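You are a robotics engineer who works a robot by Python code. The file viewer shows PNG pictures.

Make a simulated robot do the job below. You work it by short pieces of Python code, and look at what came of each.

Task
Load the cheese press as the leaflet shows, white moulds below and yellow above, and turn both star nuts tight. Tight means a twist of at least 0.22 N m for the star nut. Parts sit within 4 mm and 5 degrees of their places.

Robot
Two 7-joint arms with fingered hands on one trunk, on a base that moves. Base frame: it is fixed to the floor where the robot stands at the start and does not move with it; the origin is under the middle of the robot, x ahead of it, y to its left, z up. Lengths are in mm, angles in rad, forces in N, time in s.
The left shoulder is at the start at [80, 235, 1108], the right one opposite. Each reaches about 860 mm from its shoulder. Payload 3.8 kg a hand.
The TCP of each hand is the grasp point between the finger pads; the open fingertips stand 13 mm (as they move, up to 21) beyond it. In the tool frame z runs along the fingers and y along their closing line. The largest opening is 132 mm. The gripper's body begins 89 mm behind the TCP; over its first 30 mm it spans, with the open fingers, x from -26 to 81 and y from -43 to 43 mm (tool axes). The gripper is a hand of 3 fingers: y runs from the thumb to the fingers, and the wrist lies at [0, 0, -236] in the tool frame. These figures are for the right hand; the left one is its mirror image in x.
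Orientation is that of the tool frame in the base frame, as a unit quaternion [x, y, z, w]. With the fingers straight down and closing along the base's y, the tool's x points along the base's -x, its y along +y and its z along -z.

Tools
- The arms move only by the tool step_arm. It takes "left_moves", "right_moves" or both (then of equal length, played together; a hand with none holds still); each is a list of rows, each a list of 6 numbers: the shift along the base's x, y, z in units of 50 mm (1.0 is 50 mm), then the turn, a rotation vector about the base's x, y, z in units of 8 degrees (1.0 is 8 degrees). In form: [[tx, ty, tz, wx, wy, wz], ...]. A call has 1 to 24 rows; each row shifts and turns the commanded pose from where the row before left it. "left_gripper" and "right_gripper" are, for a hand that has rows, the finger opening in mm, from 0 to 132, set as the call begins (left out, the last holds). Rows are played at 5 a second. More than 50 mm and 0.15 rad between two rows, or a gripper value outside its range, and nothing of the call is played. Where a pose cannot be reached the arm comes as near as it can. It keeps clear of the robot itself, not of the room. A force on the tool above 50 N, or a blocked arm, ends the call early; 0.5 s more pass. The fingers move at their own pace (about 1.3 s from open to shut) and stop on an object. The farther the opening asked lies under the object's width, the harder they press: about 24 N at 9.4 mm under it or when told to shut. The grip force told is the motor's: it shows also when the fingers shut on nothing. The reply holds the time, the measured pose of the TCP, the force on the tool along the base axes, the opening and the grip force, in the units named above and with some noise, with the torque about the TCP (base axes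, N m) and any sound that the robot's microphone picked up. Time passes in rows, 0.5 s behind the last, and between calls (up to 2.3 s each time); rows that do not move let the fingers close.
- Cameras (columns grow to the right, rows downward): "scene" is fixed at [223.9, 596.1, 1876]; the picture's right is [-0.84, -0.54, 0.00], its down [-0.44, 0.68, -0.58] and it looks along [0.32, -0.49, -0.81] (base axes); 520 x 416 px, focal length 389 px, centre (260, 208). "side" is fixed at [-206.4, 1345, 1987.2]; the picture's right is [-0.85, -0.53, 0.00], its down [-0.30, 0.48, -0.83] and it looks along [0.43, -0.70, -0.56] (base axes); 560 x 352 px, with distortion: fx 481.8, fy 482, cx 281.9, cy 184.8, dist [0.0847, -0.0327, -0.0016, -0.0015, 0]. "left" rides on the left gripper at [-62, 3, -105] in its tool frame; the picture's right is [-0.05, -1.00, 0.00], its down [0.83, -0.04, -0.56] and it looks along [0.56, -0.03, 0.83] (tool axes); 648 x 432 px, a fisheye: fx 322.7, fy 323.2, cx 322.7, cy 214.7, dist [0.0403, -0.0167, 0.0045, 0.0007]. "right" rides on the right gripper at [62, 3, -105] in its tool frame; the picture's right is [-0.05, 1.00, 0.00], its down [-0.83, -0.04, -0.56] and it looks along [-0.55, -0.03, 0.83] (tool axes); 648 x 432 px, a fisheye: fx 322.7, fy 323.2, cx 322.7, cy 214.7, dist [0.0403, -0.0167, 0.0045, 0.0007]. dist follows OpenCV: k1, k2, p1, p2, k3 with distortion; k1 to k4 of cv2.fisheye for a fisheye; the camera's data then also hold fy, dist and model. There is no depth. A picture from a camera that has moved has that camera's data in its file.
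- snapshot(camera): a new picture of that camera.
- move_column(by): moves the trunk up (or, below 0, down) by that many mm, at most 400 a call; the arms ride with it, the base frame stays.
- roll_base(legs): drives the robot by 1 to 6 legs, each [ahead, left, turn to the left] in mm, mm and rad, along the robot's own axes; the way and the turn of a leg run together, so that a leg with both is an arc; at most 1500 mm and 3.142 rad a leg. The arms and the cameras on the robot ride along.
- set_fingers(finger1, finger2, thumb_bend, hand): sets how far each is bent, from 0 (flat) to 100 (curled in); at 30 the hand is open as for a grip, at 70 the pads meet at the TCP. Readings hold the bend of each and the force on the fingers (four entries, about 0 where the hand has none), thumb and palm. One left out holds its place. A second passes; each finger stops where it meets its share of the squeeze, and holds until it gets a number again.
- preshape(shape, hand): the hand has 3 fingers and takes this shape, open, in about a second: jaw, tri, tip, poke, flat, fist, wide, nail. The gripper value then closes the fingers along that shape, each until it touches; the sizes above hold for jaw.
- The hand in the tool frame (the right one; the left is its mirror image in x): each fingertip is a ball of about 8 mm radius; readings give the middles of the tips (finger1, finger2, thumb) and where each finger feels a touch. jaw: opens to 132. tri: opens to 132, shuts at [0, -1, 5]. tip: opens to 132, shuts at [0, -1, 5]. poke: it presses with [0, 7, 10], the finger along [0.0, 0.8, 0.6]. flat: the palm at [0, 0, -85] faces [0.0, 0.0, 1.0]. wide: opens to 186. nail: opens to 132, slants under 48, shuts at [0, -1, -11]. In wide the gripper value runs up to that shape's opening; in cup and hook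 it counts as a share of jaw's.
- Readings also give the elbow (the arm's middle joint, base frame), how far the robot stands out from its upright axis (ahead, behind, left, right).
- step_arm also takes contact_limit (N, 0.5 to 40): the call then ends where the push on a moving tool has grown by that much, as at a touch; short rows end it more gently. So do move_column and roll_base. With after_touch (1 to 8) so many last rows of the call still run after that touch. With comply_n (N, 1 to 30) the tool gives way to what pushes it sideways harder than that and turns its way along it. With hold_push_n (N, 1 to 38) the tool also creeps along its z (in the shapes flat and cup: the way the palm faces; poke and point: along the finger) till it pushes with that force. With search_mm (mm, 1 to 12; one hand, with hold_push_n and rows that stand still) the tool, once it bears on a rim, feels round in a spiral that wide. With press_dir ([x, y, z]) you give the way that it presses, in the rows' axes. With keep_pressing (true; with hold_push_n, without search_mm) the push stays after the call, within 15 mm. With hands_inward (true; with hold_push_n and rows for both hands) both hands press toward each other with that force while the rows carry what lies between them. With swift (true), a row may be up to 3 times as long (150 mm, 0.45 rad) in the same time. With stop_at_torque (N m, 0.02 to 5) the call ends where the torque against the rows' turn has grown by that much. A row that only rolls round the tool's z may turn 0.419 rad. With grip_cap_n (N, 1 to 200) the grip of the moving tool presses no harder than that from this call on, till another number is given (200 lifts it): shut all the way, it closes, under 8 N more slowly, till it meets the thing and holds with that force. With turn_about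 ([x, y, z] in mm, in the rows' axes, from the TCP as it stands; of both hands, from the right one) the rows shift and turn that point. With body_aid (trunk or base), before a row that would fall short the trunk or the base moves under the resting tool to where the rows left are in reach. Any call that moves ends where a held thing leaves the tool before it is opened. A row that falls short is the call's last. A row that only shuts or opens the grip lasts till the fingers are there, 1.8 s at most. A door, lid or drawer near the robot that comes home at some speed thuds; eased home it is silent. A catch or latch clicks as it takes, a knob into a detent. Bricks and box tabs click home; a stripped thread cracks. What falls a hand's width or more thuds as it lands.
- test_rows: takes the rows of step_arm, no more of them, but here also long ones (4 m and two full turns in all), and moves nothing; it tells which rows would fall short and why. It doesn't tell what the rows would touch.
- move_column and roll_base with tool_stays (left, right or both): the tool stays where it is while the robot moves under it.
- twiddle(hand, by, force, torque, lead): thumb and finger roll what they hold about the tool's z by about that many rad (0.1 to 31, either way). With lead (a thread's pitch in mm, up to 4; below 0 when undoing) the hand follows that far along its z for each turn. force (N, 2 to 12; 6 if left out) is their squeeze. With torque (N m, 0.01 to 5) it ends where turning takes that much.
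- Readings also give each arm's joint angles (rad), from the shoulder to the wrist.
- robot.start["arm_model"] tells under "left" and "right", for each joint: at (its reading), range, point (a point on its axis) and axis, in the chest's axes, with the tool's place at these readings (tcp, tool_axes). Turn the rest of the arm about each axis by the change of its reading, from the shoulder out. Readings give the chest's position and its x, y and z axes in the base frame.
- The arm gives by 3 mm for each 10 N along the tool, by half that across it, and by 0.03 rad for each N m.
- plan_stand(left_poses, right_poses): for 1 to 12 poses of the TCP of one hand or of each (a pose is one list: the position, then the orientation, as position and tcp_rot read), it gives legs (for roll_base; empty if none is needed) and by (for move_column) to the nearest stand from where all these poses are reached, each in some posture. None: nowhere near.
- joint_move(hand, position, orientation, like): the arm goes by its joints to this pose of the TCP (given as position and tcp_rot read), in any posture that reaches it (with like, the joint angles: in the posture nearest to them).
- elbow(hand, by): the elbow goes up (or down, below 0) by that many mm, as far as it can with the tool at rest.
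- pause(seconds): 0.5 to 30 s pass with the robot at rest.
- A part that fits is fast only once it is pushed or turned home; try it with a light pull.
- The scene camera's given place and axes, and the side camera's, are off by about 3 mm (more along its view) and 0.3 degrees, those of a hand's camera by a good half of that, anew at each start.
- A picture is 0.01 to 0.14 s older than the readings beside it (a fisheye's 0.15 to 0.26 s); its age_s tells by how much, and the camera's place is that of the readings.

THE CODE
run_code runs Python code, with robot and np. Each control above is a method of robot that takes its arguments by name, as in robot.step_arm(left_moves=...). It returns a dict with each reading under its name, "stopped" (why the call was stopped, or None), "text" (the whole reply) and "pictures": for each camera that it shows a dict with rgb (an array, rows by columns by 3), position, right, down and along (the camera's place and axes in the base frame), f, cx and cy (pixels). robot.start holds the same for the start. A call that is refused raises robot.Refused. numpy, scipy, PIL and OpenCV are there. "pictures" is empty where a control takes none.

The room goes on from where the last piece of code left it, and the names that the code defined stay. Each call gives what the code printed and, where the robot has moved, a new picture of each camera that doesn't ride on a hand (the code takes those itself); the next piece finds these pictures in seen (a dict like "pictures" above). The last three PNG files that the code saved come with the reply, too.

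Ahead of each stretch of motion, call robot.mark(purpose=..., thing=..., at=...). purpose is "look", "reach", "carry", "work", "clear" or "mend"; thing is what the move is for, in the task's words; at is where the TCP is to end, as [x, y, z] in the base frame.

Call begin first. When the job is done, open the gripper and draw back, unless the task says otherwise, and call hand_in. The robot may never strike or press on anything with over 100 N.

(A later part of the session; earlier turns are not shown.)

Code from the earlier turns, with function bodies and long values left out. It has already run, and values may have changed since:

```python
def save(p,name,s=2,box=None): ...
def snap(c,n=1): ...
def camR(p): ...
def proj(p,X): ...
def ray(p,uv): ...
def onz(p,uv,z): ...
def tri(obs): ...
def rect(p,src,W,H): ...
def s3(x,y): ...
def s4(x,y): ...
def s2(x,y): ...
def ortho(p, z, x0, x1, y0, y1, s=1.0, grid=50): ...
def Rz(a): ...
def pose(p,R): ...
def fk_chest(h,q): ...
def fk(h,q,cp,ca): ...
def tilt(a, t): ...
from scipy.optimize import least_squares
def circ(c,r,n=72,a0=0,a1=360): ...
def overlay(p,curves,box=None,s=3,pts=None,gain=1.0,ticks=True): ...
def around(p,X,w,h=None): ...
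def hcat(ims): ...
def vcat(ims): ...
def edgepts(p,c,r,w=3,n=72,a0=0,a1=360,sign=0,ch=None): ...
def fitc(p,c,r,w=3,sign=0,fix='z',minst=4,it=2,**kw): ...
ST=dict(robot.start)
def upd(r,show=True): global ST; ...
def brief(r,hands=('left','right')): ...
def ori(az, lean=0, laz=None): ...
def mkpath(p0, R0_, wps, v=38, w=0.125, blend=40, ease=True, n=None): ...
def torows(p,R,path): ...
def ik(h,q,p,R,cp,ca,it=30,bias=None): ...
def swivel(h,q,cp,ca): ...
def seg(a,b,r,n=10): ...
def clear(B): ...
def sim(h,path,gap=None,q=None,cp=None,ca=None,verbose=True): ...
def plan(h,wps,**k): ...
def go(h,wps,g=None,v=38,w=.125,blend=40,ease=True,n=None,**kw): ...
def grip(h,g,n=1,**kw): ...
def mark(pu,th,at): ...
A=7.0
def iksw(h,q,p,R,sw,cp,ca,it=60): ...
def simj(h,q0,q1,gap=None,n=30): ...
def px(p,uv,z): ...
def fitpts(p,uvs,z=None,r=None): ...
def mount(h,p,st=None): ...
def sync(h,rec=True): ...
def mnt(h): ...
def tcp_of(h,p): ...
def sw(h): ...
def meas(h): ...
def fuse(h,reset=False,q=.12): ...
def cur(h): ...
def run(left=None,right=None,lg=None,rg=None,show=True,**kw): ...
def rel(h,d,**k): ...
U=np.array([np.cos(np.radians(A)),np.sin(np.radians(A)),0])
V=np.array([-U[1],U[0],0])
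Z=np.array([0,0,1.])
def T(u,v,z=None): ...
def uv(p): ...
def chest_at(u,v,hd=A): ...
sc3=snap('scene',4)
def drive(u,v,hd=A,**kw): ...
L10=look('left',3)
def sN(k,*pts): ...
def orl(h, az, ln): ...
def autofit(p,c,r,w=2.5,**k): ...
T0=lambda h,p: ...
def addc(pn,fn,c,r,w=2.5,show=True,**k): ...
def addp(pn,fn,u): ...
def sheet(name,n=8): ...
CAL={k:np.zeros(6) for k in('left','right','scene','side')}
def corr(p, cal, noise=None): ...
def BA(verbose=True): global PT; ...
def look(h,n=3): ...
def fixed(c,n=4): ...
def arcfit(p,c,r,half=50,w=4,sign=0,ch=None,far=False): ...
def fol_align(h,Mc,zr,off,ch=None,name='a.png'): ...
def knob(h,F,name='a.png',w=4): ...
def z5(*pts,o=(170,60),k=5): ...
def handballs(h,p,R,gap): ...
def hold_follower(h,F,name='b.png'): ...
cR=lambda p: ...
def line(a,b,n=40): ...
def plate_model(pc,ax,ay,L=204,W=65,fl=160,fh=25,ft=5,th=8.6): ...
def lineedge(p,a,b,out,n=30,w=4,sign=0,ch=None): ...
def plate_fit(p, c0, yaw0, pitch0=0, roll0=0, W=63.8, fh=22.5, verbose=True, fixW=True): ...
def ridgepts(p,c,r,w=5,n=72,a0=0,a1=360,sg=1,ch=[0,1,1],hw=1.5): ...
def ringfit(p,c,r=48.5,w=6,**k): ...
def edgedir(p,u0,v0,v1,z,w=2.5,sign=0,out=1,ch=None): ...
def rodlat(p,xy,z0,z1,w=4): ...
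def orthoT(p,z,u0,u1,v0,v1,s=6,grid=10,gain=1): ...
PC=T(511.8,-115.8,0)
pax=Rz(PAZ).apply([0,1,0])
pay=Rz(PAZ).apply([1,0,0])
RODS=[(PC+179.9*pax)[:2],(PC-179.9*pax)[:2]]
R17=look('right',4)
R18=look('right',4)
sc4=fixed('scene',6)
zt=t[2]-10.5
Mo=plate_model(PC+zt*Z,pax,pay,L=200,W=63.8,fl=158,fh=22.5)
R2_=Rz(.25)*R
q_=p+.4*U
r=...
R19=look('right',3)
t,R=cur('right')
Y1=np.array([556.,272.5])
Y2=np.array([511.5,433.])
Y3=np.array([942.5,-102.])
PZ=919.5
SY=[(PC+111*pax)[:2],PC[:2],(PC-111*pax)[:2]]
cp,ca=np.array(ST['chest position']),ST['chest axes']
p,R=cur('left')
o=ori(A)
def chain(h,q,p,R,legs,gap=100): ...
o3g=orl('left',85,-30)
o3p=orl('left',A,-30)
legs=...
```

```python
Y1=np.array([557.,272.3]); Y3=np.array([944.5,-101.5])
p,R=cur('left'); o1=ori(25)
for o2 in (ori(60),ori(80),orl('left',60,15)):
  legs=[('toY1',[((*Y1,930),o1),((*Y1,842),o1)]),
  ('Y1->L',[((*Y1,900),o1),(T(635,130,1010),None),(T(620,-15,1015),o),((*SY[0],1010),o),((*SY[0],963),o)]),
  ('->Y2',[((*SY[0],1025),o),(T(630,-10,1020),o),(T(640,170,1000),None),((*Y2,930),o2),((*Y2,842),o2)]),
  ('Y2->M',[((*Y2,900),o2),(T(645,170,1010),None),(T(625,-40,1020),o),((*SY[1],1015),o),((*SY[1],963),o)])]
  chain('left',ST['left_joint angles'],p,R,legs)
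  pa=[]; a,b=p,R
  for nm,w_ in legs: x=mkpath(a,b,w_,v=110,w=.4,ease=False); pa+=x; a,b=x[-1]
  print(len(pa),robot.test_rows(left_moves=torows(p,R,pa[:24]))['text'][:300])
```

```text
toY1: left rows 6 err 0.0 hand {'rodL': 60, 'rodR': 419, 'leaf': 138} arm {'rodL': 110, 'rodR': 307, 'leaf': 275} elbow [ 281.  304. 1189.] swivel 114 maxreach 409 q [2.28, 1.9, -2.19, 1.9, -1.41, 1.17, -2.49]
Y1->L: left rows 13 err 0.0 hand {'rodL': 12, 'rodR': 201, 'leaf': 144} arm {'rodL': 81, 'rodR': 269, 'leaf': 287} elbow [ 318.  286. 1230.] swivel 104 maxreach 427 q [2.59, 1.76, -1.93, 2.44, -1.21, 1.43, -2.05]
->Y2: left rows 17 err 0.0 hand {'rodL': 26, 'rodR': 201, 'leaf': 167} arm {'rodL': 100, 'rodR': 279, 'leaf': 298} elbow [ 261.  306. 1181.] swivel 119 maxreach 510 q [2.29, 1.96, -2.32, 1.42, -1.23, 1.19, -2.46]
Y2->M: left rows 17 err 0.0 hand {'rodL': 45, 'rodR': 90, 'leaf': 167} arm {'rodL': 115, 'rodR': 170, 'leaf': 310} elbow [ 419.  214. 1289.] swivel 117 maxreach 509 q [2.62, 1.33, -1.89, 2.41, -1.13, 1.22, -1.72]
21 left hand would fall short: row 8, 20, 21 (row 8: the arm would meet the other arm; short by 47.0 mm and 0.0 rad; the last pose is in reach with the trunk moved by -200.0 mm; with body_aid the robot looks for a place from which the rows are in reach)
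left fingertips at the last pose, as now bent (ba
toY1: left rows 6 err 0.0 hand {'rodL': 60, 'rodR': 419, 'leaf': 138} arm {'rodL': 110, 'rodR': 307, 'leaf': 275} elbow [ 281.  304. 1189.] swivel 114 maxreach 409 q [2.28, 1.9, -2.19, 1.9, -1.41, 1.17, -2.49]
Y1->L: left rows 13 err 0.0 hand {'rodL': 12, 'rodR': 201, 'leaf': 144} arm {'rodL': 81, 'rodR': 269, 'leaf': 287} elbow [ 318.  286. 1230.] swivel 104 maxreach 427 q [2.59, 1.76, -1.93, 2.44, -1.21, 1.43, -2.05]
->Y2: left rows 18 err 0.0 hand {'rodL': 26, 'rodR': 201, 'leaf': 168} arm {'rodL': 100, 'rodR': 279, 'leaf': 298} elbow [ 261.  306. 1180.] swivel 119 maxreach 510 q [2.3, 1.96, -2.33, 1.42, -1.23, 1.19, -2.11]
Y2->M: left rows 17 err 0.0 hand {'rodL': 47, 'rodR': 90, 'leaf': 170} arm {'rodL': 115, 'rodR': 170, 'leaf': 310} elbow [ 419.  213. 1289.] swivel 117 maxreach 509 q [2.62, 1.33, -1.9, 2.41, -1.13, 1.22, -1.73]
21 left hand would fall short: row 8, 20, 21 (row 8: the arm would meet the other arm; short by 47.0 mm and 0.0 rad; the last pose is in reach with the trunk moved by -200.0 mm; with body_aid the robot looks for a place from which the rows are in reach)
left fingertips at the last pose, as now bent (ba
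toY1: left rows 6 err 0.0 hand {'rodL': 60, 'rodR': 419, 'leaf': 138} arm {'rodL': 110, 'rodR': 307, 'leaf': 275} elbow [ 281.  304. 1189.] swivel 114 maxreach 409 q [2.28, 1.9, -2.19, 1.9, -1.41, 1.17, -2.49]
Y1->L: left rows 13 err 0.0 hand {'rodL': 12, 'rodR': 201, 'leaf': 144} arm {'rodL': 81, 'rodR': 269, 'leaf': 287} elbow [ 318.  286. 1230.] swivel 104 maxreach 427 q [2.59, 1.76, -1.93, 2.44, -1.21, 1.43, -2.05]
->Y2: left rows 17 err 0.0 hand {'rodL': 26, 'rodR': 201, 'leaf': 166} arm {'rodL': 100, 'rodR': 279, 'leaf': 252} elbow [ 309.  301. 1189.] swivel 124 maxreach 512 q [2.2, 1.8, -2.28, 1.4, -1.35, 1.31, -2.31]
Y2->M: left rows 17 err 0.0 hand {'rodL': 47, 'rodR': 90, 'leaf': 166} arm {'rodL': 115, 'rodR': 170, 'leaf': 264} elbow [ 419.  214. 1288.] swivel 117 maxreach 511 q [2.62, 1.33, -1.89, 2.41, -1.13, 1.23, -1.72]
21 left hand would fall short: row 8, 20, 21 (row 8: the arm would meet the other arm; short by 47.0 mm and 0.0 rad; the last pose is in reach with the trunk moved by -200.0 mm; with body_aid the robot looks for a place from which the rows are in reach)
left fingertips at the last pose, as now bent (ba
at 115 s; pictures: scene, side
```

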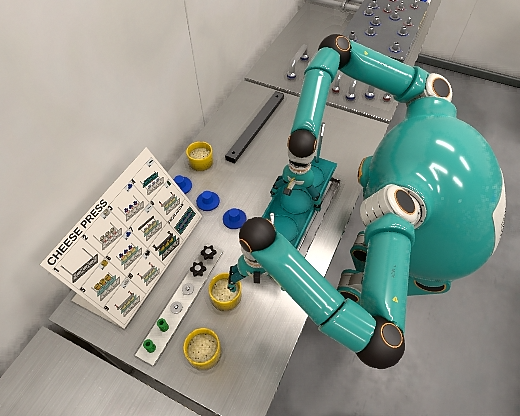

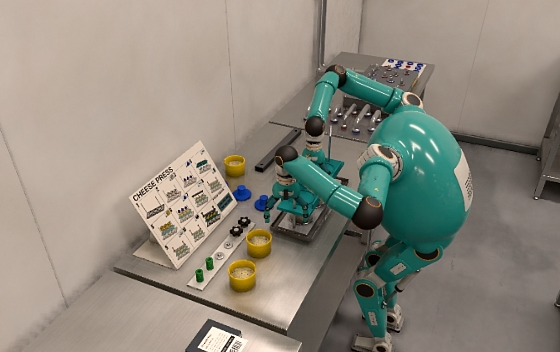

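```python
mark('clear','plate',T(700,-540,1000))
r=rel('right',(0,0,-1),g=132,ease=False,n=2,show=False); print(ST['right_finger_gap'],ST['right_contact_force'])
p,R=cur('right'); o1=orl('left',25,8); oL=orl('left',A,8)
pr=plan('right',[(p+65*Z,R),(T(660,-170,1015),R),(T(690,-400,1005),R),(T(700,-540,1000),ori(5))],v=45,blend=30); sim('right',pr)
pl=plan('left',[((*Y1,935),o1),((*Y1,897),o1)],v=20); sim('left',pl)
pl=[cur('left')]*(len(pr)-len(pl))+pl
mark('reach','yellow mould',(*Y1,842))
r=run(left=pl,right=pr)
L11=look('left',2)
c,r_,E,e=fitc(L11,(*Y1,862.5),45.6,w=4,sign=0,it=3); print(c,r_,e)
save(overlay(L11,[circ(c,r_),circ((*c[:2],800),43)],s=2),'a.png',1)
```

```text
130.8 [-0.6, 0.1, 1.6]
right rows 15 err 0.0 hand {'rodL': 90, 'rodR': 76, 'leaf': 212} arm {'rodL': 165, 'rodR': 91, 'leaf': 344} elbow [ 555. -668. 1230.] swivel 104 maxreach 528 q [2.27, 1.37, -1.64, 1.7, 1.94, -1.56, 0.82]
left rows 10 err 0.0 hand {'rodL': 57, 'rodR': 409, 'leaf': 154} arm {'rodL': 97, 'rodR': 308, 'leaf': 293} elbow [ 285.  302. 1195.] swivel 108 maxreach 401 q [2.32, 1.89, -2.05, 1.94, -1.47, 1.43, -2.38]
t 120.0 stopped: None
  left [558.5, 271.6, 895.4] z [-0.058, 0.117, -0.991] yaz 24.9 F [-0.4, -0.5, -0.8] M [0.0, 0.01, 0.01] gap 108.1 g 0.1 elb [287.0, 301.3, 1198.0] q [2.24, 1.88, -1.99, 1.94, -1.47, 1.41, -2.39]
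  right [759.1, -451.7, 999.3] z [0.0, -0.003, -1.0] yaz 4.8 F [0.1, -0.1, -0.9] M [-0.02, 0.01, -0.02] gap 131.7 g 0.1 elb [553.6, -668.4, 1229.0] q [2.23, 1.38, -1.6, 1.71, 1.92, -1.56, 0.83]
  >> left joints allow a turn about the tool's z of: [0.524, -5.236]
  >> right joints allow a turn about the tool's z of: [2.269, -3.84]
  est left [557.8 272.1 896.1] swivel 108 reach 401
  est right [ 759.9 -451.4  999.5] swivel 103 reach 452
[557.5 272.5 862.5] 44.77976561817706 0.14506486333359092
at 120 s; pictures: scene, side, a.png
```

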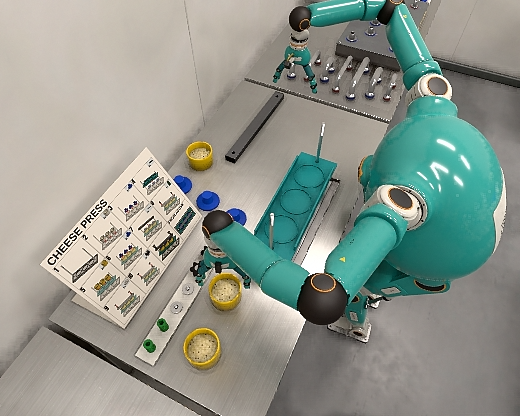

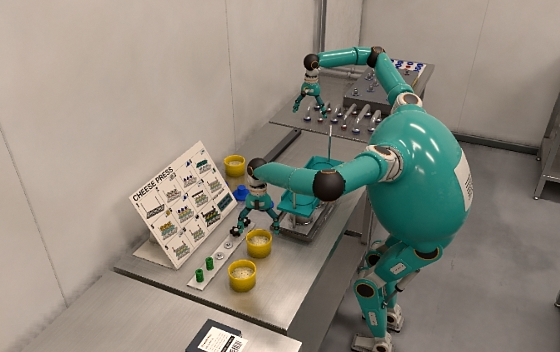

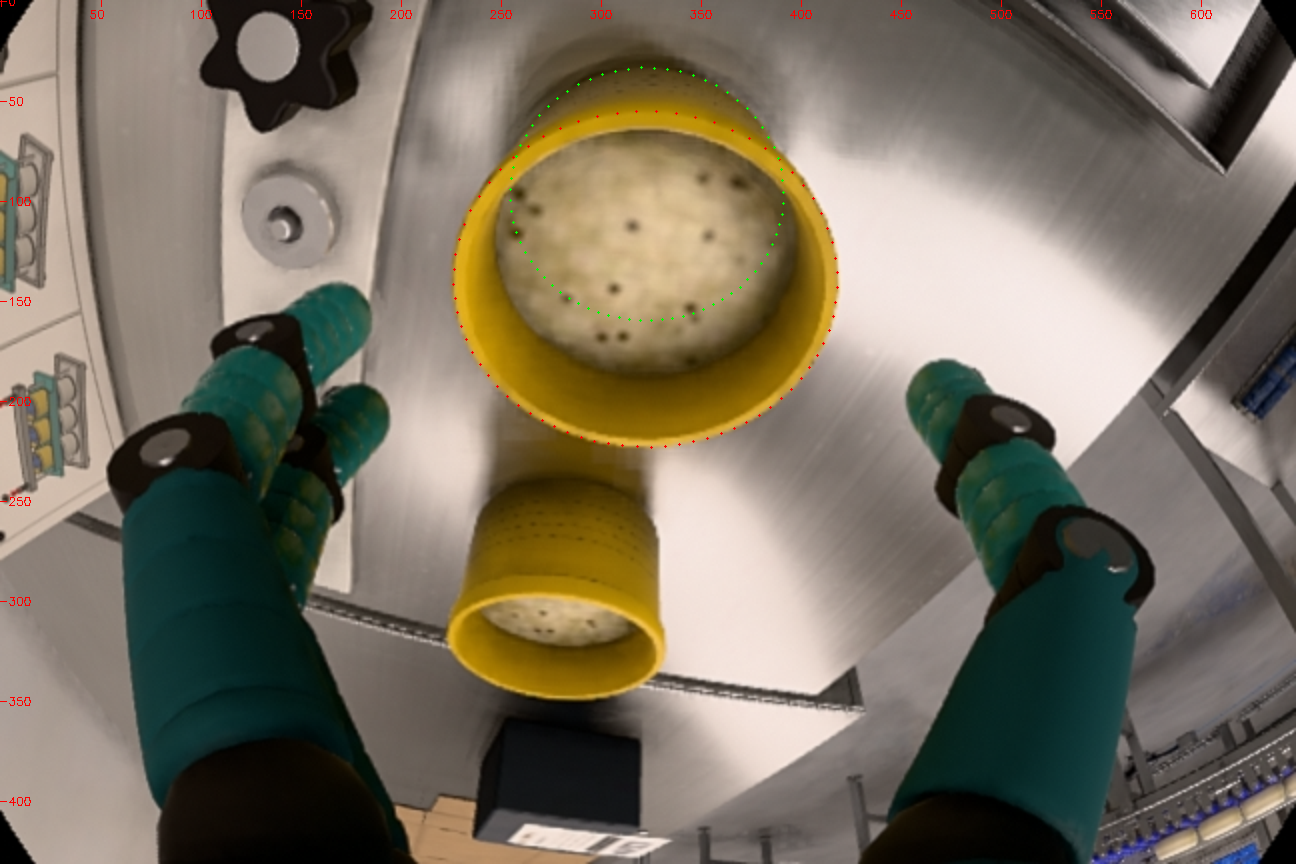

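```python
Y1=c[:2].copy(); yv=o1.apply([0,1,0]); tg=np.r_[Y1,847]+2*yv-.7*o1.apply([0,0,1])*[1,1,0]
r=go('left',[(tg,o1)],v=20,show=False)
r=grip('left',0,n=2,grip_cap_n=16); fuse('left')
p,R=cur('left'); hb=p[2]-800
tg=np.r_[SY[0],0]+2*U
wps=[(p+60*Z,o1),(T(635,130,1015),None),(T(625,-15,1025),oL),(tg+1018*Z,oL),(tg+(PZ+hb+17)*Z,oL)]
pa=plan('left',wps,v=42); sim('left',pa+[(tg+(PZ+hb)*Z,oL)],gap=82); tx=robot.test_rows(left_moves=torows(p,R,pa))['text']; print(tx)
if tx.startswith('every') and 74<ST['left_finger_gap']<88:
    mark('carry','yellow mould',tg+(PZ+hb)*Z)
    r=go('left',wps,v=42)
    L12=look('left'); t,R=cur('left'); m=t-2*U
    save(overlay(L12,[circ((*SY[0],PZ+3.5),47.7),circ(m+[0,0,62.5-hb],45.6),circ(m-hb*Z,43)],s=2.4),'a.png',1)
```

```text
t 123.1 stopped: None
  left [559.9, 273.2, 849.3] z [-0.06, 0.126, -0.99] yaz 25.0 F [0.2, 0.4, 0.5] M [0.02, -0.02, 0.0] gap 81.4 g 16.1 elb [299.8, 302.9, 1194.0] q [2.13, 1.82, -2.03, 1.93, -1.52, 1.27, -2.35]
  >> left_mean force: [-0.11, 0.0, 0.27]
  >> left_touch: [[-11.1, 42.3, 6.4], [9.2, 43.3, 5.3], [-0.9, -46.1, 3.6]]
  >> right_mean force: [0.09, -0.09, -0.13]
  >> left joints allow a turn about the tool's z of: [0.524, -5.236]
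left rows 14 err 0.0 hand {'rodL': 33, 'rodR': 186, 'leaf': 151} arm {'rodL': 90, 'rodR': 240, 'leaf': 277} elbow [ 354.  274. 1242.] swivel 106 maxreach 420 q [2.45, 1.64, -1.77, 2.44, -1.25, 1.53, -1.92]
every row is in reach
left fingertips at the last pose, as now bent (base frame): [[558.0, 53.0, 977.0], [556.0, 76.0, 981.0], [458.0, 52.0, 980.0]]
t 126.1 stopped: None
  left [509.1, 59.5, 984.7] z [-0.012, 0.141, -0.99] yaz 7.3 F [0.6, 0.7, -3.1] M [0.0, -0.01, 0.02] gap 79.8 g 15.6 elb [348.5, 273.6, 1248.7] q [2.56, 1.64, -1.81, 2.43, -1.19, 1.57, -1.93]
  >> left_touch: [[-10.6, 42.5, 6.1], [8.9, 42.7, 4.9], [-1.3, -45.7, 3.0]]
  >> left joints allow a turn about the tool's z of: [1.047, -4.887]
  est left [509.8  58.3 984.7] swivel 105 reach 273
at 126 s; pictures: scene, side, a.png
```

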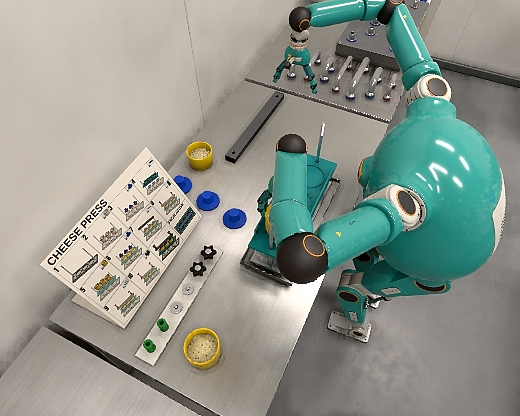

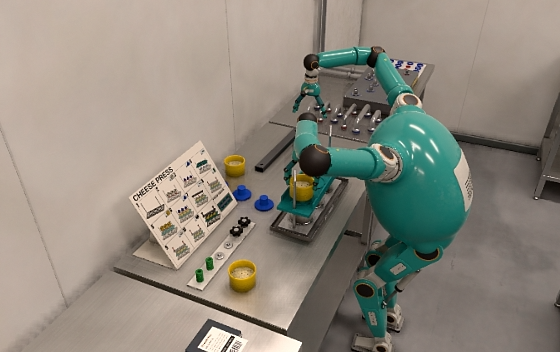

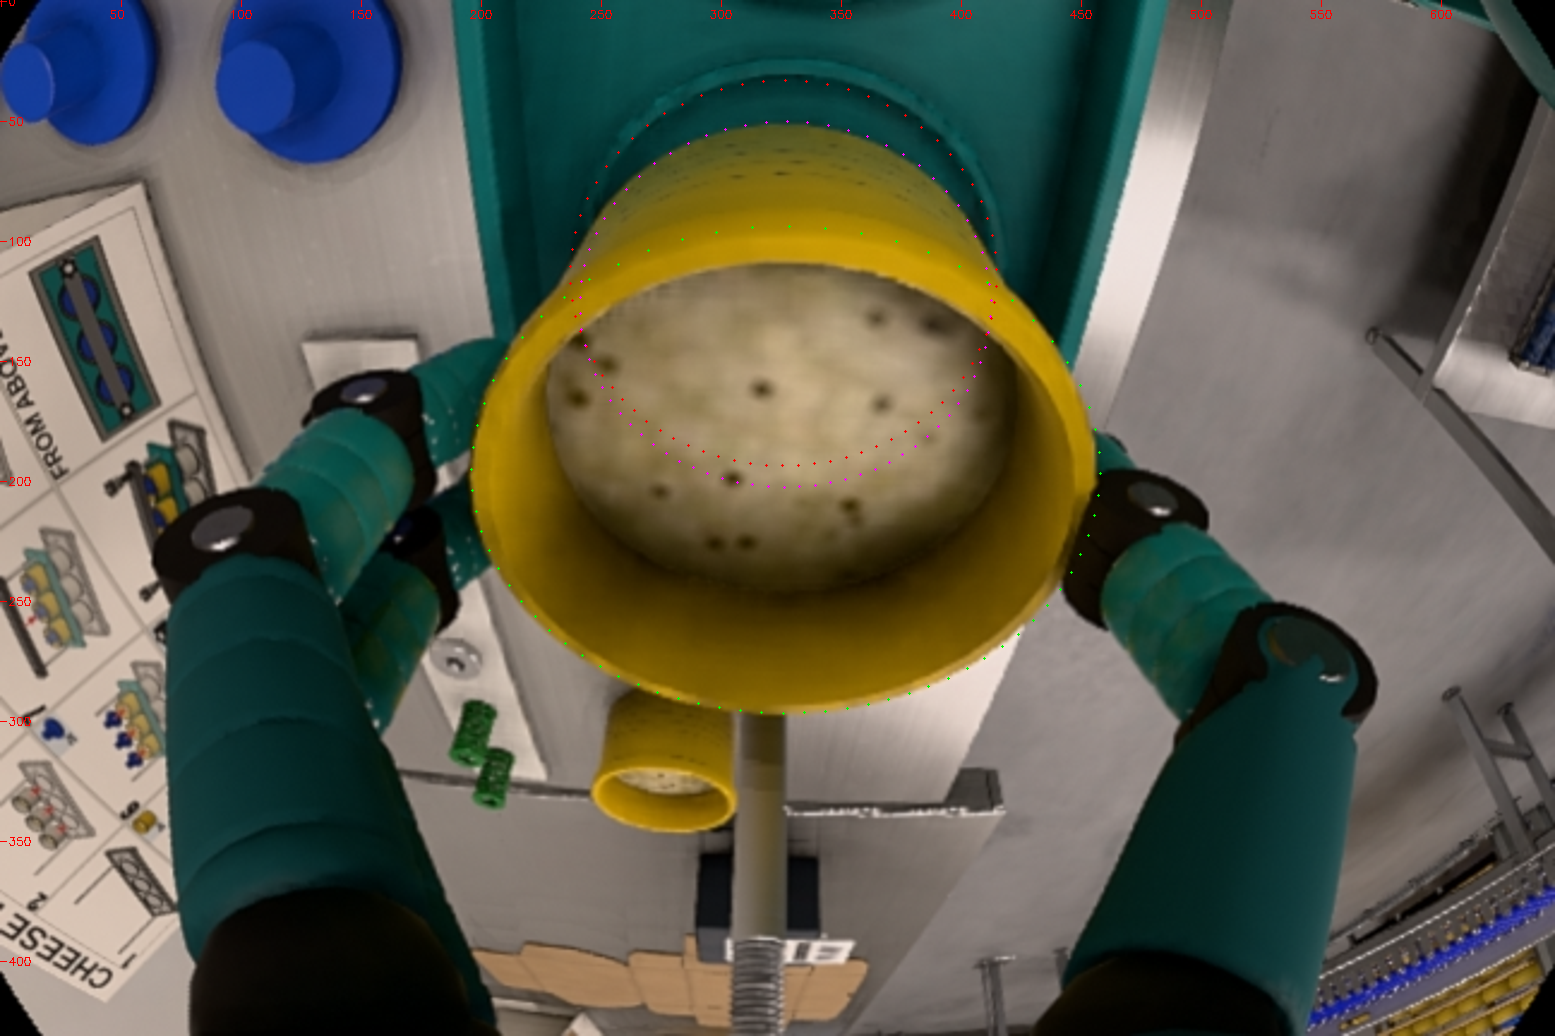

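```python
def seat_align(h,S,hb,m0,name='a.png',half=50):
    P_=look(h,4); t,R=cur(h); c=np.r_[S,PZ+4]; az=np.degrees(np.arctan2(*(P_['position']-c)[1::-1]))
    for w in(8,6):
        E=ridgepts(P_,c,47.7,w=w,n=40,a0=az-half,a1=az+half); Q=onz(P_,E,c[2])
        o_=least_squares(lambda x:np.hypot(Q[:,0]-x[0],Q[:,1]-x[1])-47.7,c[:2],loss='cauchy',f_scale=.3); c[:2]=o_.x
    m,E2,e2=arcfit(P_,t+m0-hb*Z,43,50,w=5,sign=-1,ch=[1,0,-1])
    print('ring',c,round(np.median(np.abs(o_.fun)),2),'mould',m,round(e2,2),'corr',(c-m)[:2])
    save(overlay(P_,[circ(c,47.7),circ(m,43)],around(P_,m,125,100),5,np.vstack([E,E2]),gain=1.3),name,1)
    return np.r_[(c-m)[:2],0],c,P_
d,c,L12=seat_align('left',SY[0]+[0,-2],hb,-2*U)
```

```text
ring [507.5  54.6 923.5] 0.11 mould [508.4  58.5 936.5] 0.14 corr [-0.8 -3.9]
at 126 s; pictures: a.png
```

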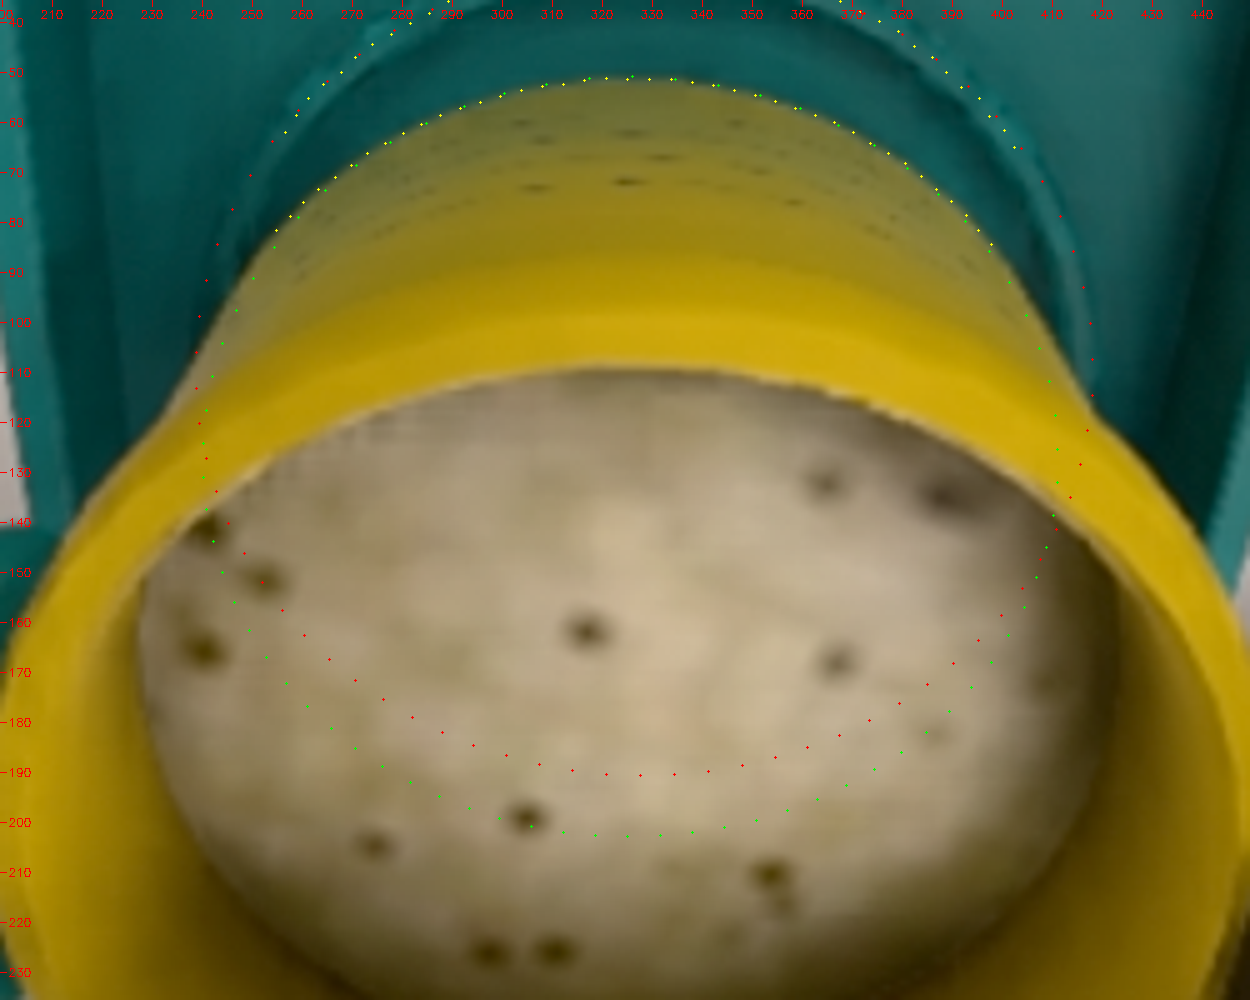

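```python
p,R=cur('left'); d=np.array([-.7,-3.2,0])
r=go('left',[(p+d-7*Z,R),(p+d-25*Z,R)],v=5,ease=False,blend=1,contact_limit=3.5)
Lx=look('left'); t,R=cur('left'); print('foot z',t[2]-hb)
save(overlay(Lx,[],(180,0,480,160),s=5,gain=1.3),'a.png',1)
```

```text
t 127.8 stopped: stopped in row 6 (left hand): the force on the tool changed by as much as was asked; the commanded pose now lies on the row's line, as far along as the tool got
  left [509.0, 53.4, 968.7] z [-0.015, 0.14, -0.99] yaz 7.3 F [-0.8, -0.3, -1.4] M [-0.03, 0.01, 0.03] gap 79.6 g 15.8 elb [352.1, 270.8, 1245.4] q [2.57, 1.62, -1.87, 2.45, -1.23, 1.52, -1.91]
  >> left_touch: [[-10.7, 42.7, 5.9], [9.2, 42.3, 5.3], [-1.1, -44.8, 2.3]]
  >> left joints allow a turn about the tool's z of: [1.047, -4.887]
  >> stopped in row 6 (left hand): the force on the tool changed by as much as was asked; the commanded pose now lies on the row's line, as far along as the tool got
  est left [509.   53.8 969. ] swivel 107 reach 267
foot z 920.8195451510185
at 128 s; pictures: scene, side, a.png
```

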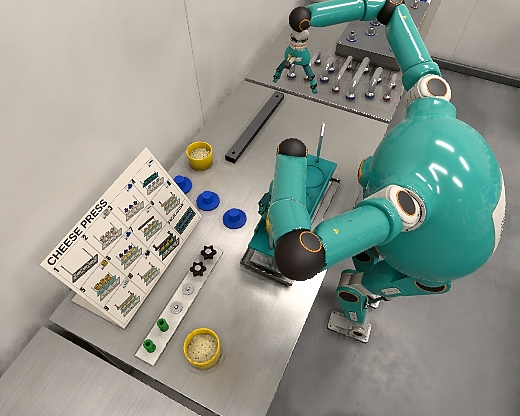

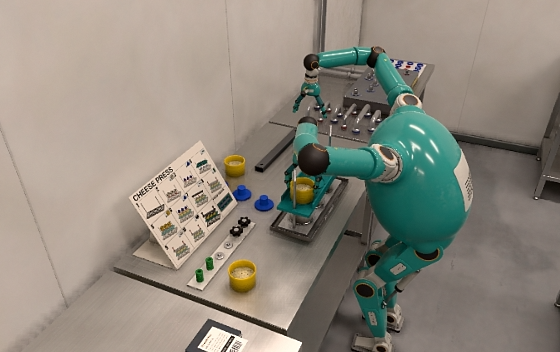

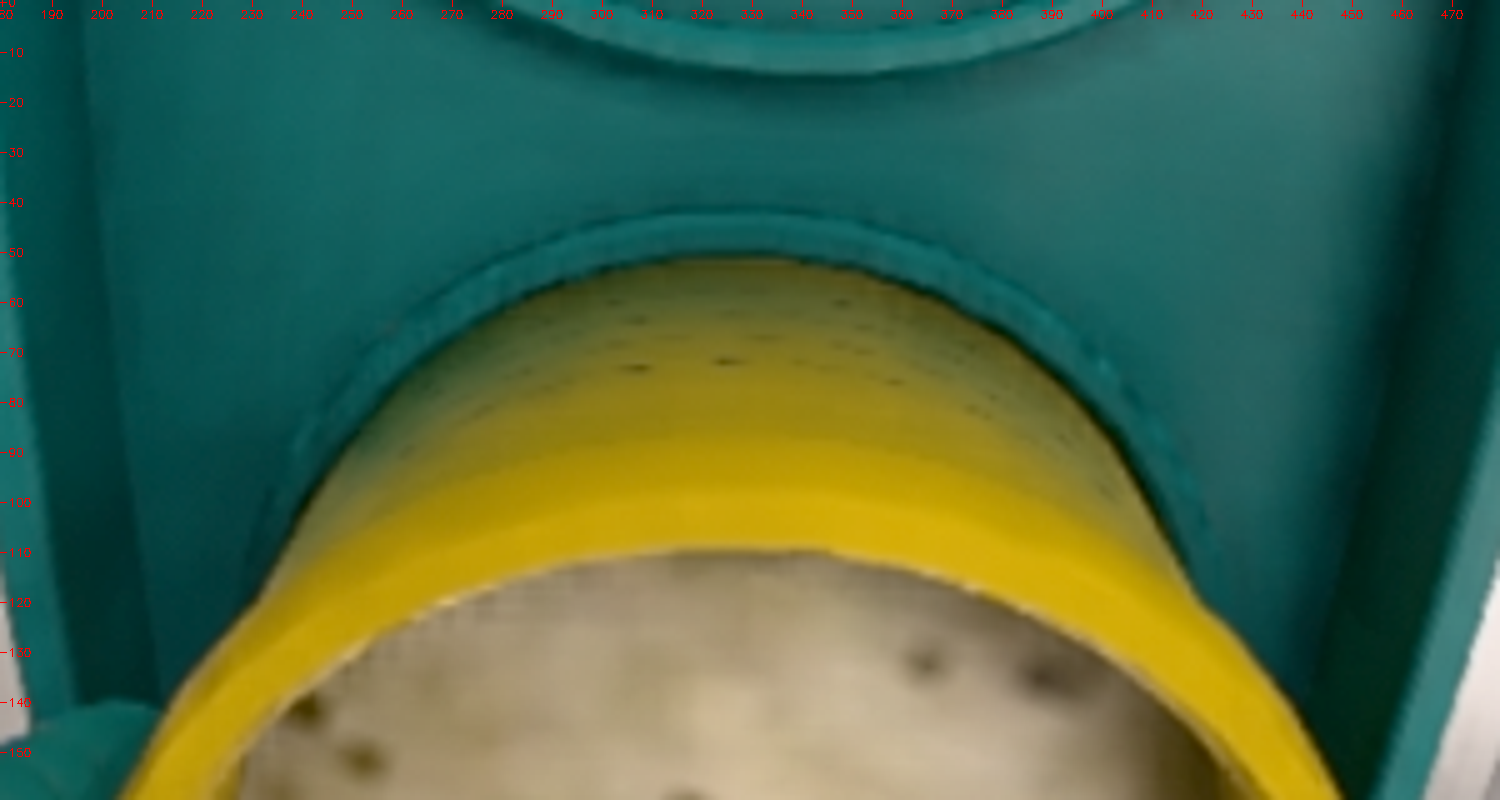

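```python
mark('clear','yellow mould',cur('left')[0]+60*Z)
r=rel('left',(0,0,-1),g=104,ease=False,n=2,show=False); print(ST['left_finger_gap'],ST['left_contact_force'])
c,r_,E,e=fitc(L11,(511,433,862.5),45.3,w=3); print(c,r_,e); Y2=c[:2].copy()
p,R=cur('left'); o2=ori(62)
wps=[(p+60*Z,R),(T(632,-15,1030),R),(T(645,170,1000),None),((*Y2,940),o2),((*Y2,897),o2)]
pa=plan('left',wps,v=45); sim('left',pa+[(np.r_[Y2,847],o2)],gap=108); tx=robot.test_rows(left_moves=torows(p,R,pa+[(np.r_[Y2,847],o2)]))['text']; print(tx)
if tx.startswith('every'):
    mark('reach','yellow mould',(*Y2,847))
    r=go('left',wps,v=45)
    L13=look('left',4)
    c,r_,E,e=fitc(L13,(*Y2,862.5),45.3,w=4,sign=0,it=3); print(c,r_,e)
    save(overlay(L13,[circ(c,r_),circ((*c[:2],800),43)],s=2),'a.png',1)
    sc5=fixed('scene',6); save(overlay(sc5,[circ((*SY[0],PZ+62.5),45.3),circ((*SY[0],PZ+3),47.7)],(235,130,345,280),7),'b.png',1)
```

```text
102.1 [-0.3, 0.1, 0.7]
[515.  432.4 862.5] 44.7876865425491 0.22292476180421517
left rows 17 err 0.0 hand {'rodL': 46, 'rodR': 182, 'leaf': 160} arm {'rodL': 111, 'rodR': 246, 'leaf': 298} elbow [ 261.  308. 1181.] swivel 118 maxreach 510 q [2.25, 1.96, -2.26, 1.42, -1.24, 1.2, -2.42]
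every row is in reach
left fingertips at the last pose, as now bent (base frame): [[554.0, 480.0, 840.0], [533.0, 491.0, 841.0], [486.0, 379.0, 842.0]]
t 133.0 stopped: None
  left [515.8, 432.2, 894.9] z [-0.003, -0.005, -1.0] yaz 61.6 F [-0.2, -0.1, -0.3] M [-0.01, 0.01, 0.03] gap 102.4 g 0.0 elb [249.0, 306.2, 1184.0] q [2.19, 1.99, -2.04, 1.41, -1.27, 1.37, -2.42]
  >> left joints allow a turn about the tool's z of: [0.524, -5.411]
  est left [515.2 432.5 896.1] swivel 110 reach 511
[514.9 434.4 862.5] 44.36221152529605 0.2685427611068363
at 133 s; pictures: scene, side, a.png, b.png
```

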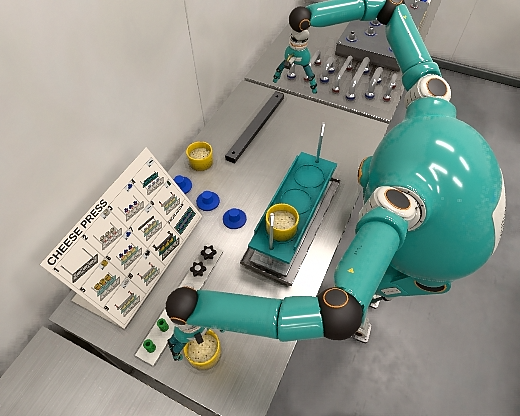

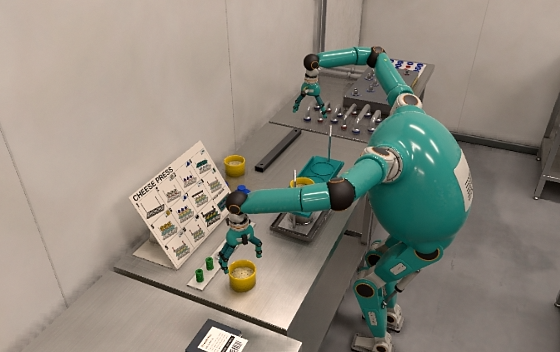

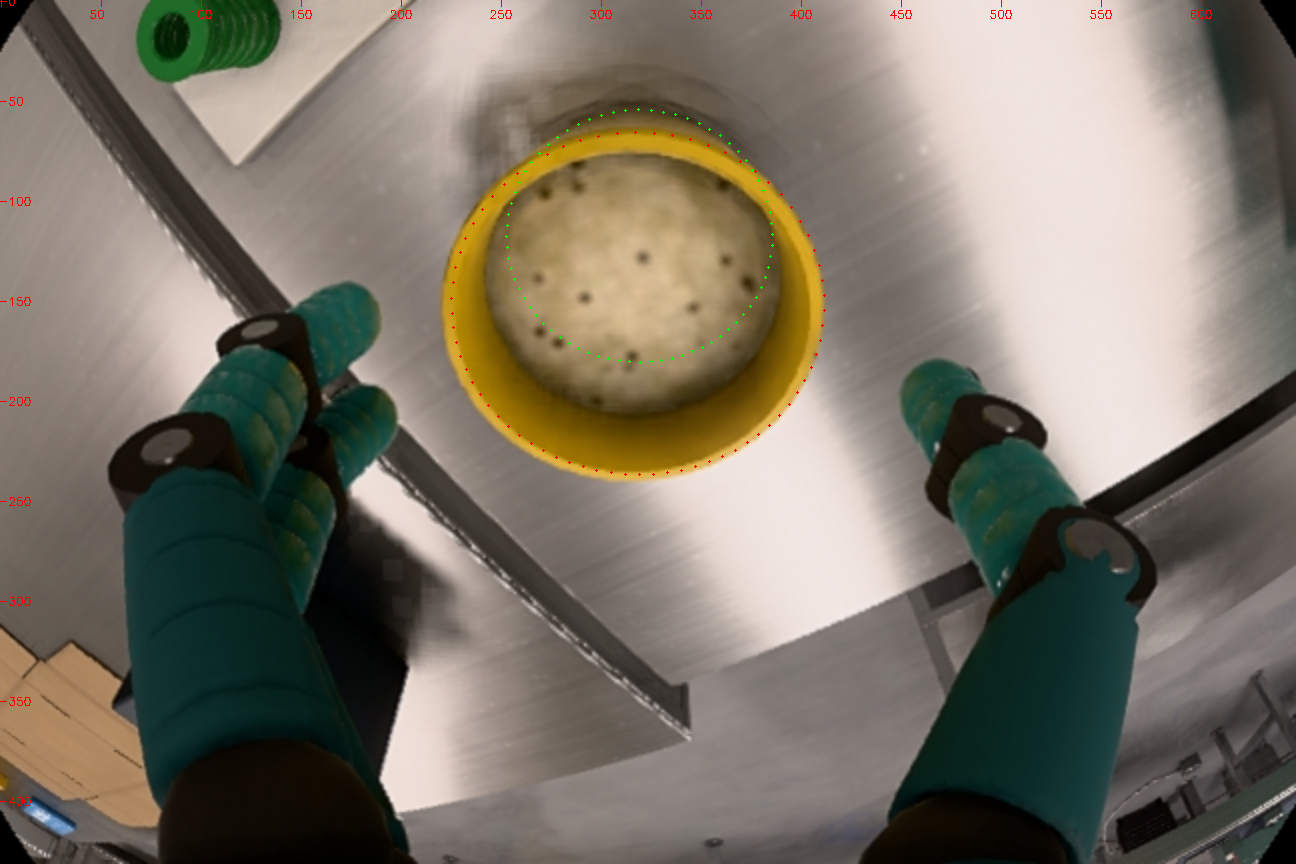

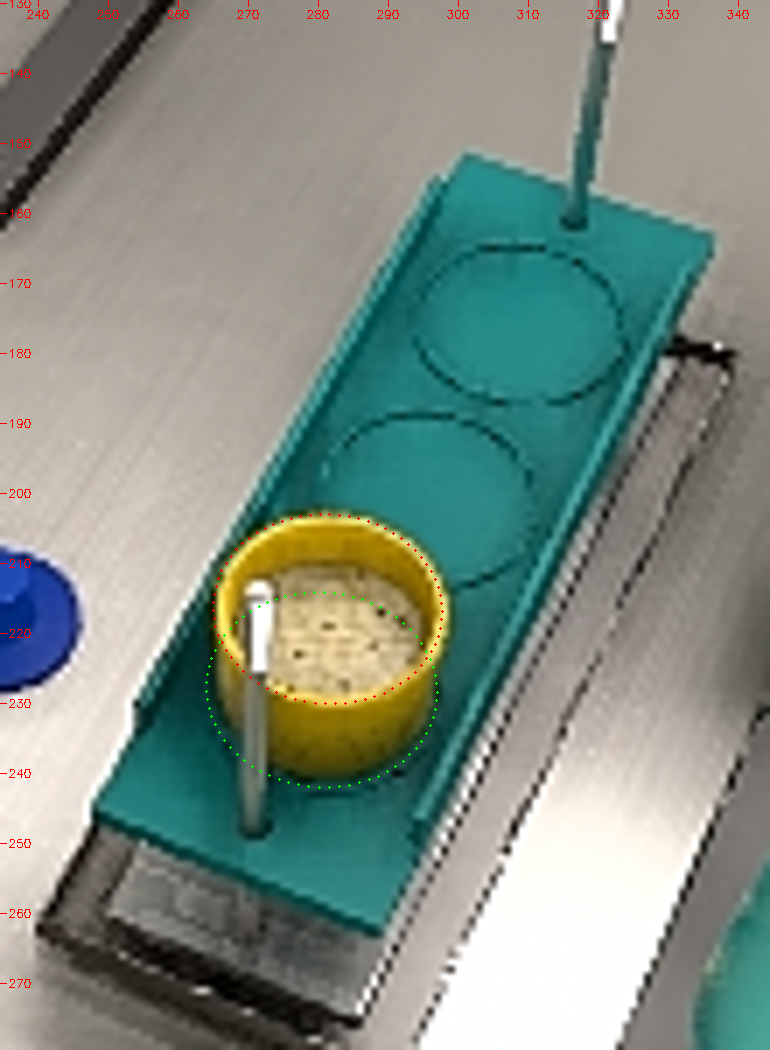

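```python
x,e=fitpts(L13,sN(2,(443,305),(480,200),(550,148),(635,128),(730,150),(800,215),(824,305),(795,400),(720,462),(635,481),(540,458),(470,390)),862.5); print(x,e)
Y2=x[:2].copy(); o=ori(A); tg=np.r_[Y2,847]+2*o2.apply([0,1,0])
r=go('left',[(tg,o2)],v=20,g=108,show=False)
r=grip('left',0,n=2,grip_cap_n=16); fuse('left')
p,R=cur('left'); hb=p[2]-800
tg=np.r_[SY[1],0]+1.5*U-1.5*V
wps=[(p+60*Z,o2),(T(645,190,1010),None),(T(635,-60,1040),o),(tg+1030*Z,o),(tg+(PZ+hb+17)*Z,o)]
pa=plan('left',wps,v=44); sim('left',pa+[(tg+(PZ+hb)*Z,o)],gap=82); tx=robot.test_rows(left_moves=torows(p,R,pa))['text']; print(tx)
print('min dist to Y1 while low',min(np.linalg.norm(a[:2]-SY[0]) for a,b in pa if a[2]-hb<990))
if tx.startswith('every') and 74<ST['left_finger_gap']<88:
    mark('carry','yellow mould',tg+(PZ+hb)*Z)
    r=go('left',wps,v=44)
    d,c,L14=seat_align('left',SY[1]+[0,-1.5],hb,-2*U)
```

```text
[514.6 435.3  45.7] 0.5491723973019944
t 136.1 stopped: None
  left [515.5, 438.0, 848.0] z [-0.001, 0.002, -1.0] yaz 62.0 F [-1.1, -0.3, 0.5] M [0.06, -0.05, -0.02] gap 81.7 g 15.9 elb [263.3, 308.4, 1180.9] q [2.09, 1.95, -2.11, 1.4, -1.21, 1.2, -2.44]
  >> left_mean force: [0.07, 0.16, 0.13]
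  >> left_touch: [[-10.6, 41.4, 5.0], [9.9, 41.6, 5.2], [-0.4, -46.8, 4.2]]
  >> right_mean force: [-0.01, -0.02, -0.05]
  >> left joints allow a turn about the tool's z of: [0.524, -5.411]
left rows 19 err 0.0 hand {'rodL': 51, 'rodR': 88, 'leaf': 175} arm {'rodL': 104, 'rodR': 170, 'leaf': 309} elbow [ 430.  223. 1265.] swivel 111 maxreach 512 q [2.47, 1.34, -1.69, 2.41, -1.15, 1.32, -1.68]
every row is in reach
left fingertips at the last pose, as now bent (base frame): [[572.0, -60.0, 979.0], [569.0, -36.0, 979.0], [470.0, -60.0, 980.0]]
min dist to Y1 while low 102.54513041999499
t 140.2 stopped: None
  left [524.7, -51.8, 984.8] z [0.004, -0.004, -1.0] yaz 7.0 F [-0.2, -0.3, -3.1] M [-0.01, -0.02, -0.01] gap 79.0 g 15.8 elb [419.8, 228.5, 1269.5] q [2.48, 1.37, -1.67, 2.39, -1.11, 1.36, -1.71]
  >> left_touch: [[-10.8, 42.3, 4.8], [10.1, 40.8, 4.9], [-2.4, -46.8, 2.0]]
  >> left joints allow a turn about the tool's z of: [1.396, -4.887]
  est left [523.8 -52.8 984.4] swivel 111 reach 284
ring [520.5 -54.6 923.5] 0.16 mould [522.3 -55.2 936.8] 0.21 corr [-1.8  0.6]
at 140 s; pictures: scene, side, a.png
```

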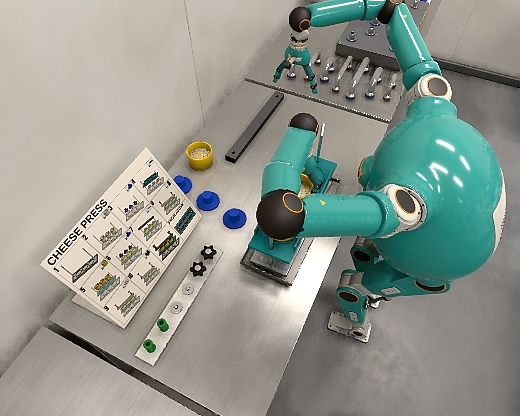

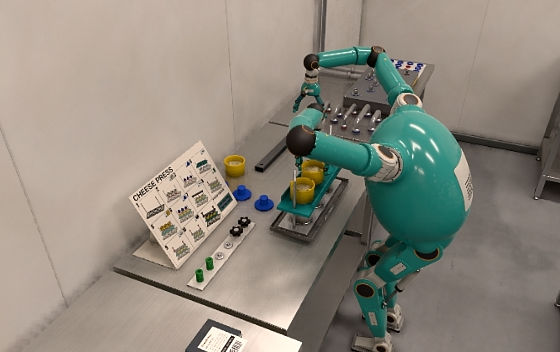

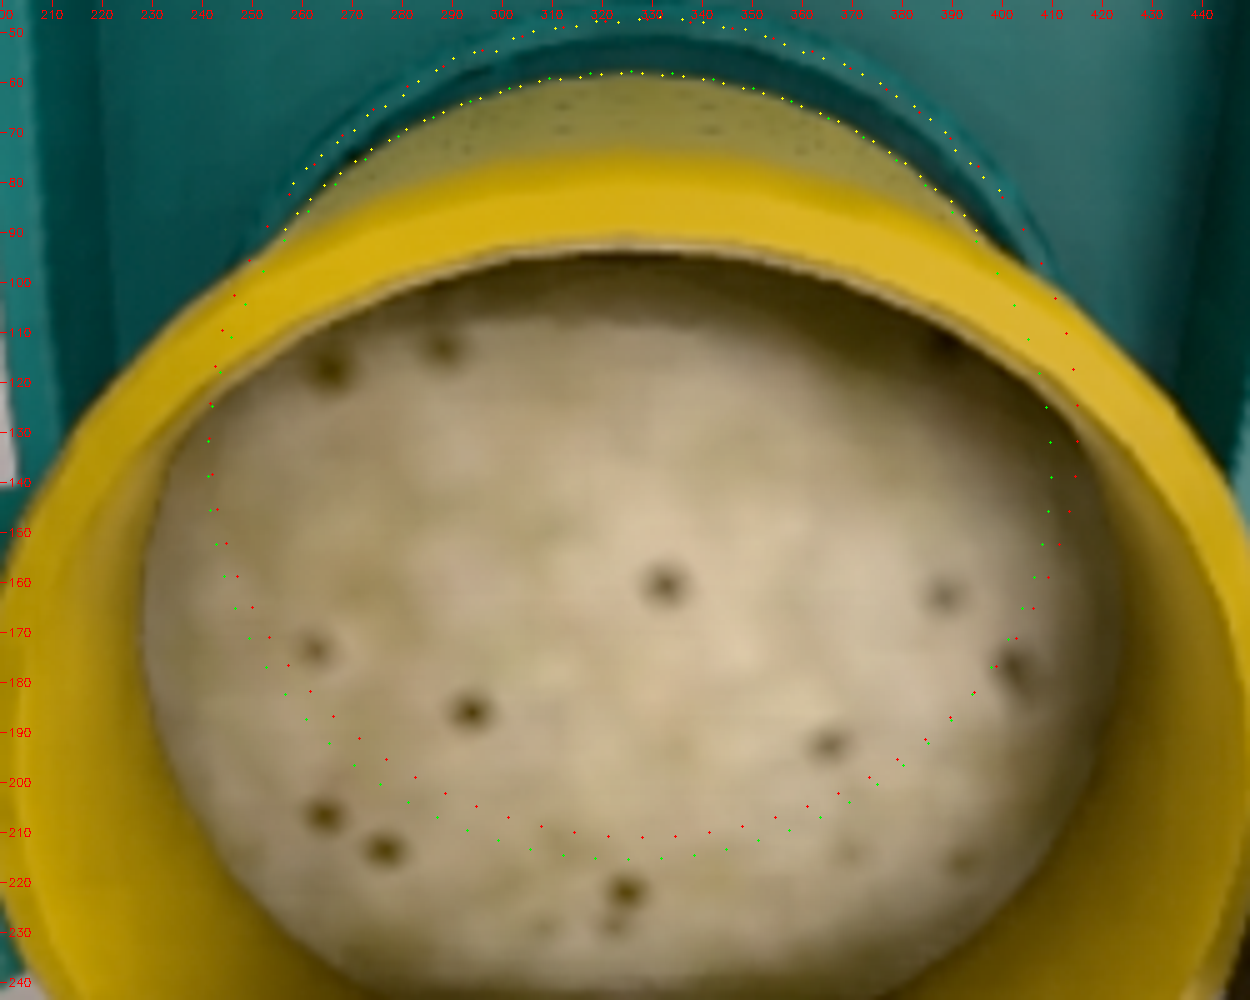

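```python
p,R=cur('left'); d=np.array([-1.7,.5,0])
r=go('left',[(p+d-7*Z,R),(p+d-25*Z,R)],v=5,ease=False,blend=1,contact_limit=3.5)
Lx=look('left'); t,R=cur('left'); print('foot z',t[2]-hb)
save(overlay(Lx,[],(180,0,480,160),s=4,gain=1.3),'a.png',1)
p,R=cur('left'); o3g=orl('left',83,-30); o3p=orl('left',A,-30)
legs=[('->Y3',[(p+62*Z,R),(T(720,-170,1015),None),((*Y3,935),o3g),((*Y3,850),o3g)]),
 ('Y3->R',[((*Y3,910),o3g),(T(720,-215,1030),None),((*SY[2],1025),o3p),((*SY[2],970),o3p)])]
cp,ca=np.array(ST['chest position']),ST['chest axes']
chain('left',ST['left_joint angles'],p,R,legs)
pa=[]; a,b=p,R
for nm,w_ in legs: x=mkpath(a,b,w_,v=70,w=.25,ease=False); pa+=x; a,b=x[-1]
print(len(pa),robot.test_rows(left_moves=torows(p,R,pa[:24]))['text'][:400])
```

```text
t 141.9 stopped: stopped in row 6 (left hand): the force on the tool changed by as much as was asked; the commanded pose now lies on the row's line, as far along as the tool got
  left [522.1, -53.9, 968.5] z [0.004, -0.004, -1.0] yaz 7.0 F [0.2, -0.4, -2.2] M [0.0, -0.07, -0.03] gap 78.8 g 15.8 elb [423.9, 226.2, 1267.4] q [2.48, 1.36, -1.71, 2.41, -1.15, 1.31, -1.69]
  >> left_touch: [[-10.6, 42.0, 4.4], [10.1, 40.6, 4.7], [-2.2, -47.5, 2.4]]
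  >> left joints allow a turn about the tool's z of: [1.396, -4.712]
  >> stopped in row 6 (left hand): the force on the tool changed by as much as was asked; the commanded pose now lies on the row's line, as far along as the tool got
  est left [522.3 -52.8 968.2] swivel 112 reach 277
foot z 920.6074587938989
->Y3: left rows 16 err 0.0 hand {'rodL': 127, 'rodR': 91, 'leaf': 116} arm {'rodL': 51, 'rodR': 187, 'leaf': 173} elbow [ 580.   52. 1148.] swivel 123 maxreach 571 q [2.1, 0.6, -1.89, 1.01, -1.45, 0.77, -0.89]
Y3->R: left rows 15 err 0.0 hand {'rodL': 150, 'rodR': 45, 'leaf': 123} arm {'rodL': 55, 'rodR': 164, 'leaf': 180} elbow [ 436.  234. 1238.] swivel 109 maxreach 569 q [2.31, 1.36, -1.62, 2.45, -1.21, 0.8, -1.68]
18 every row is in reach
left fingertips at the last pose, as now bent (base frame): [[584.0, -170.0, 972.0], [580.0, -149.0, 960.0], [483.0, -171.0, 967.0]]
at 142 s; pictures: scene, side, a.png
```

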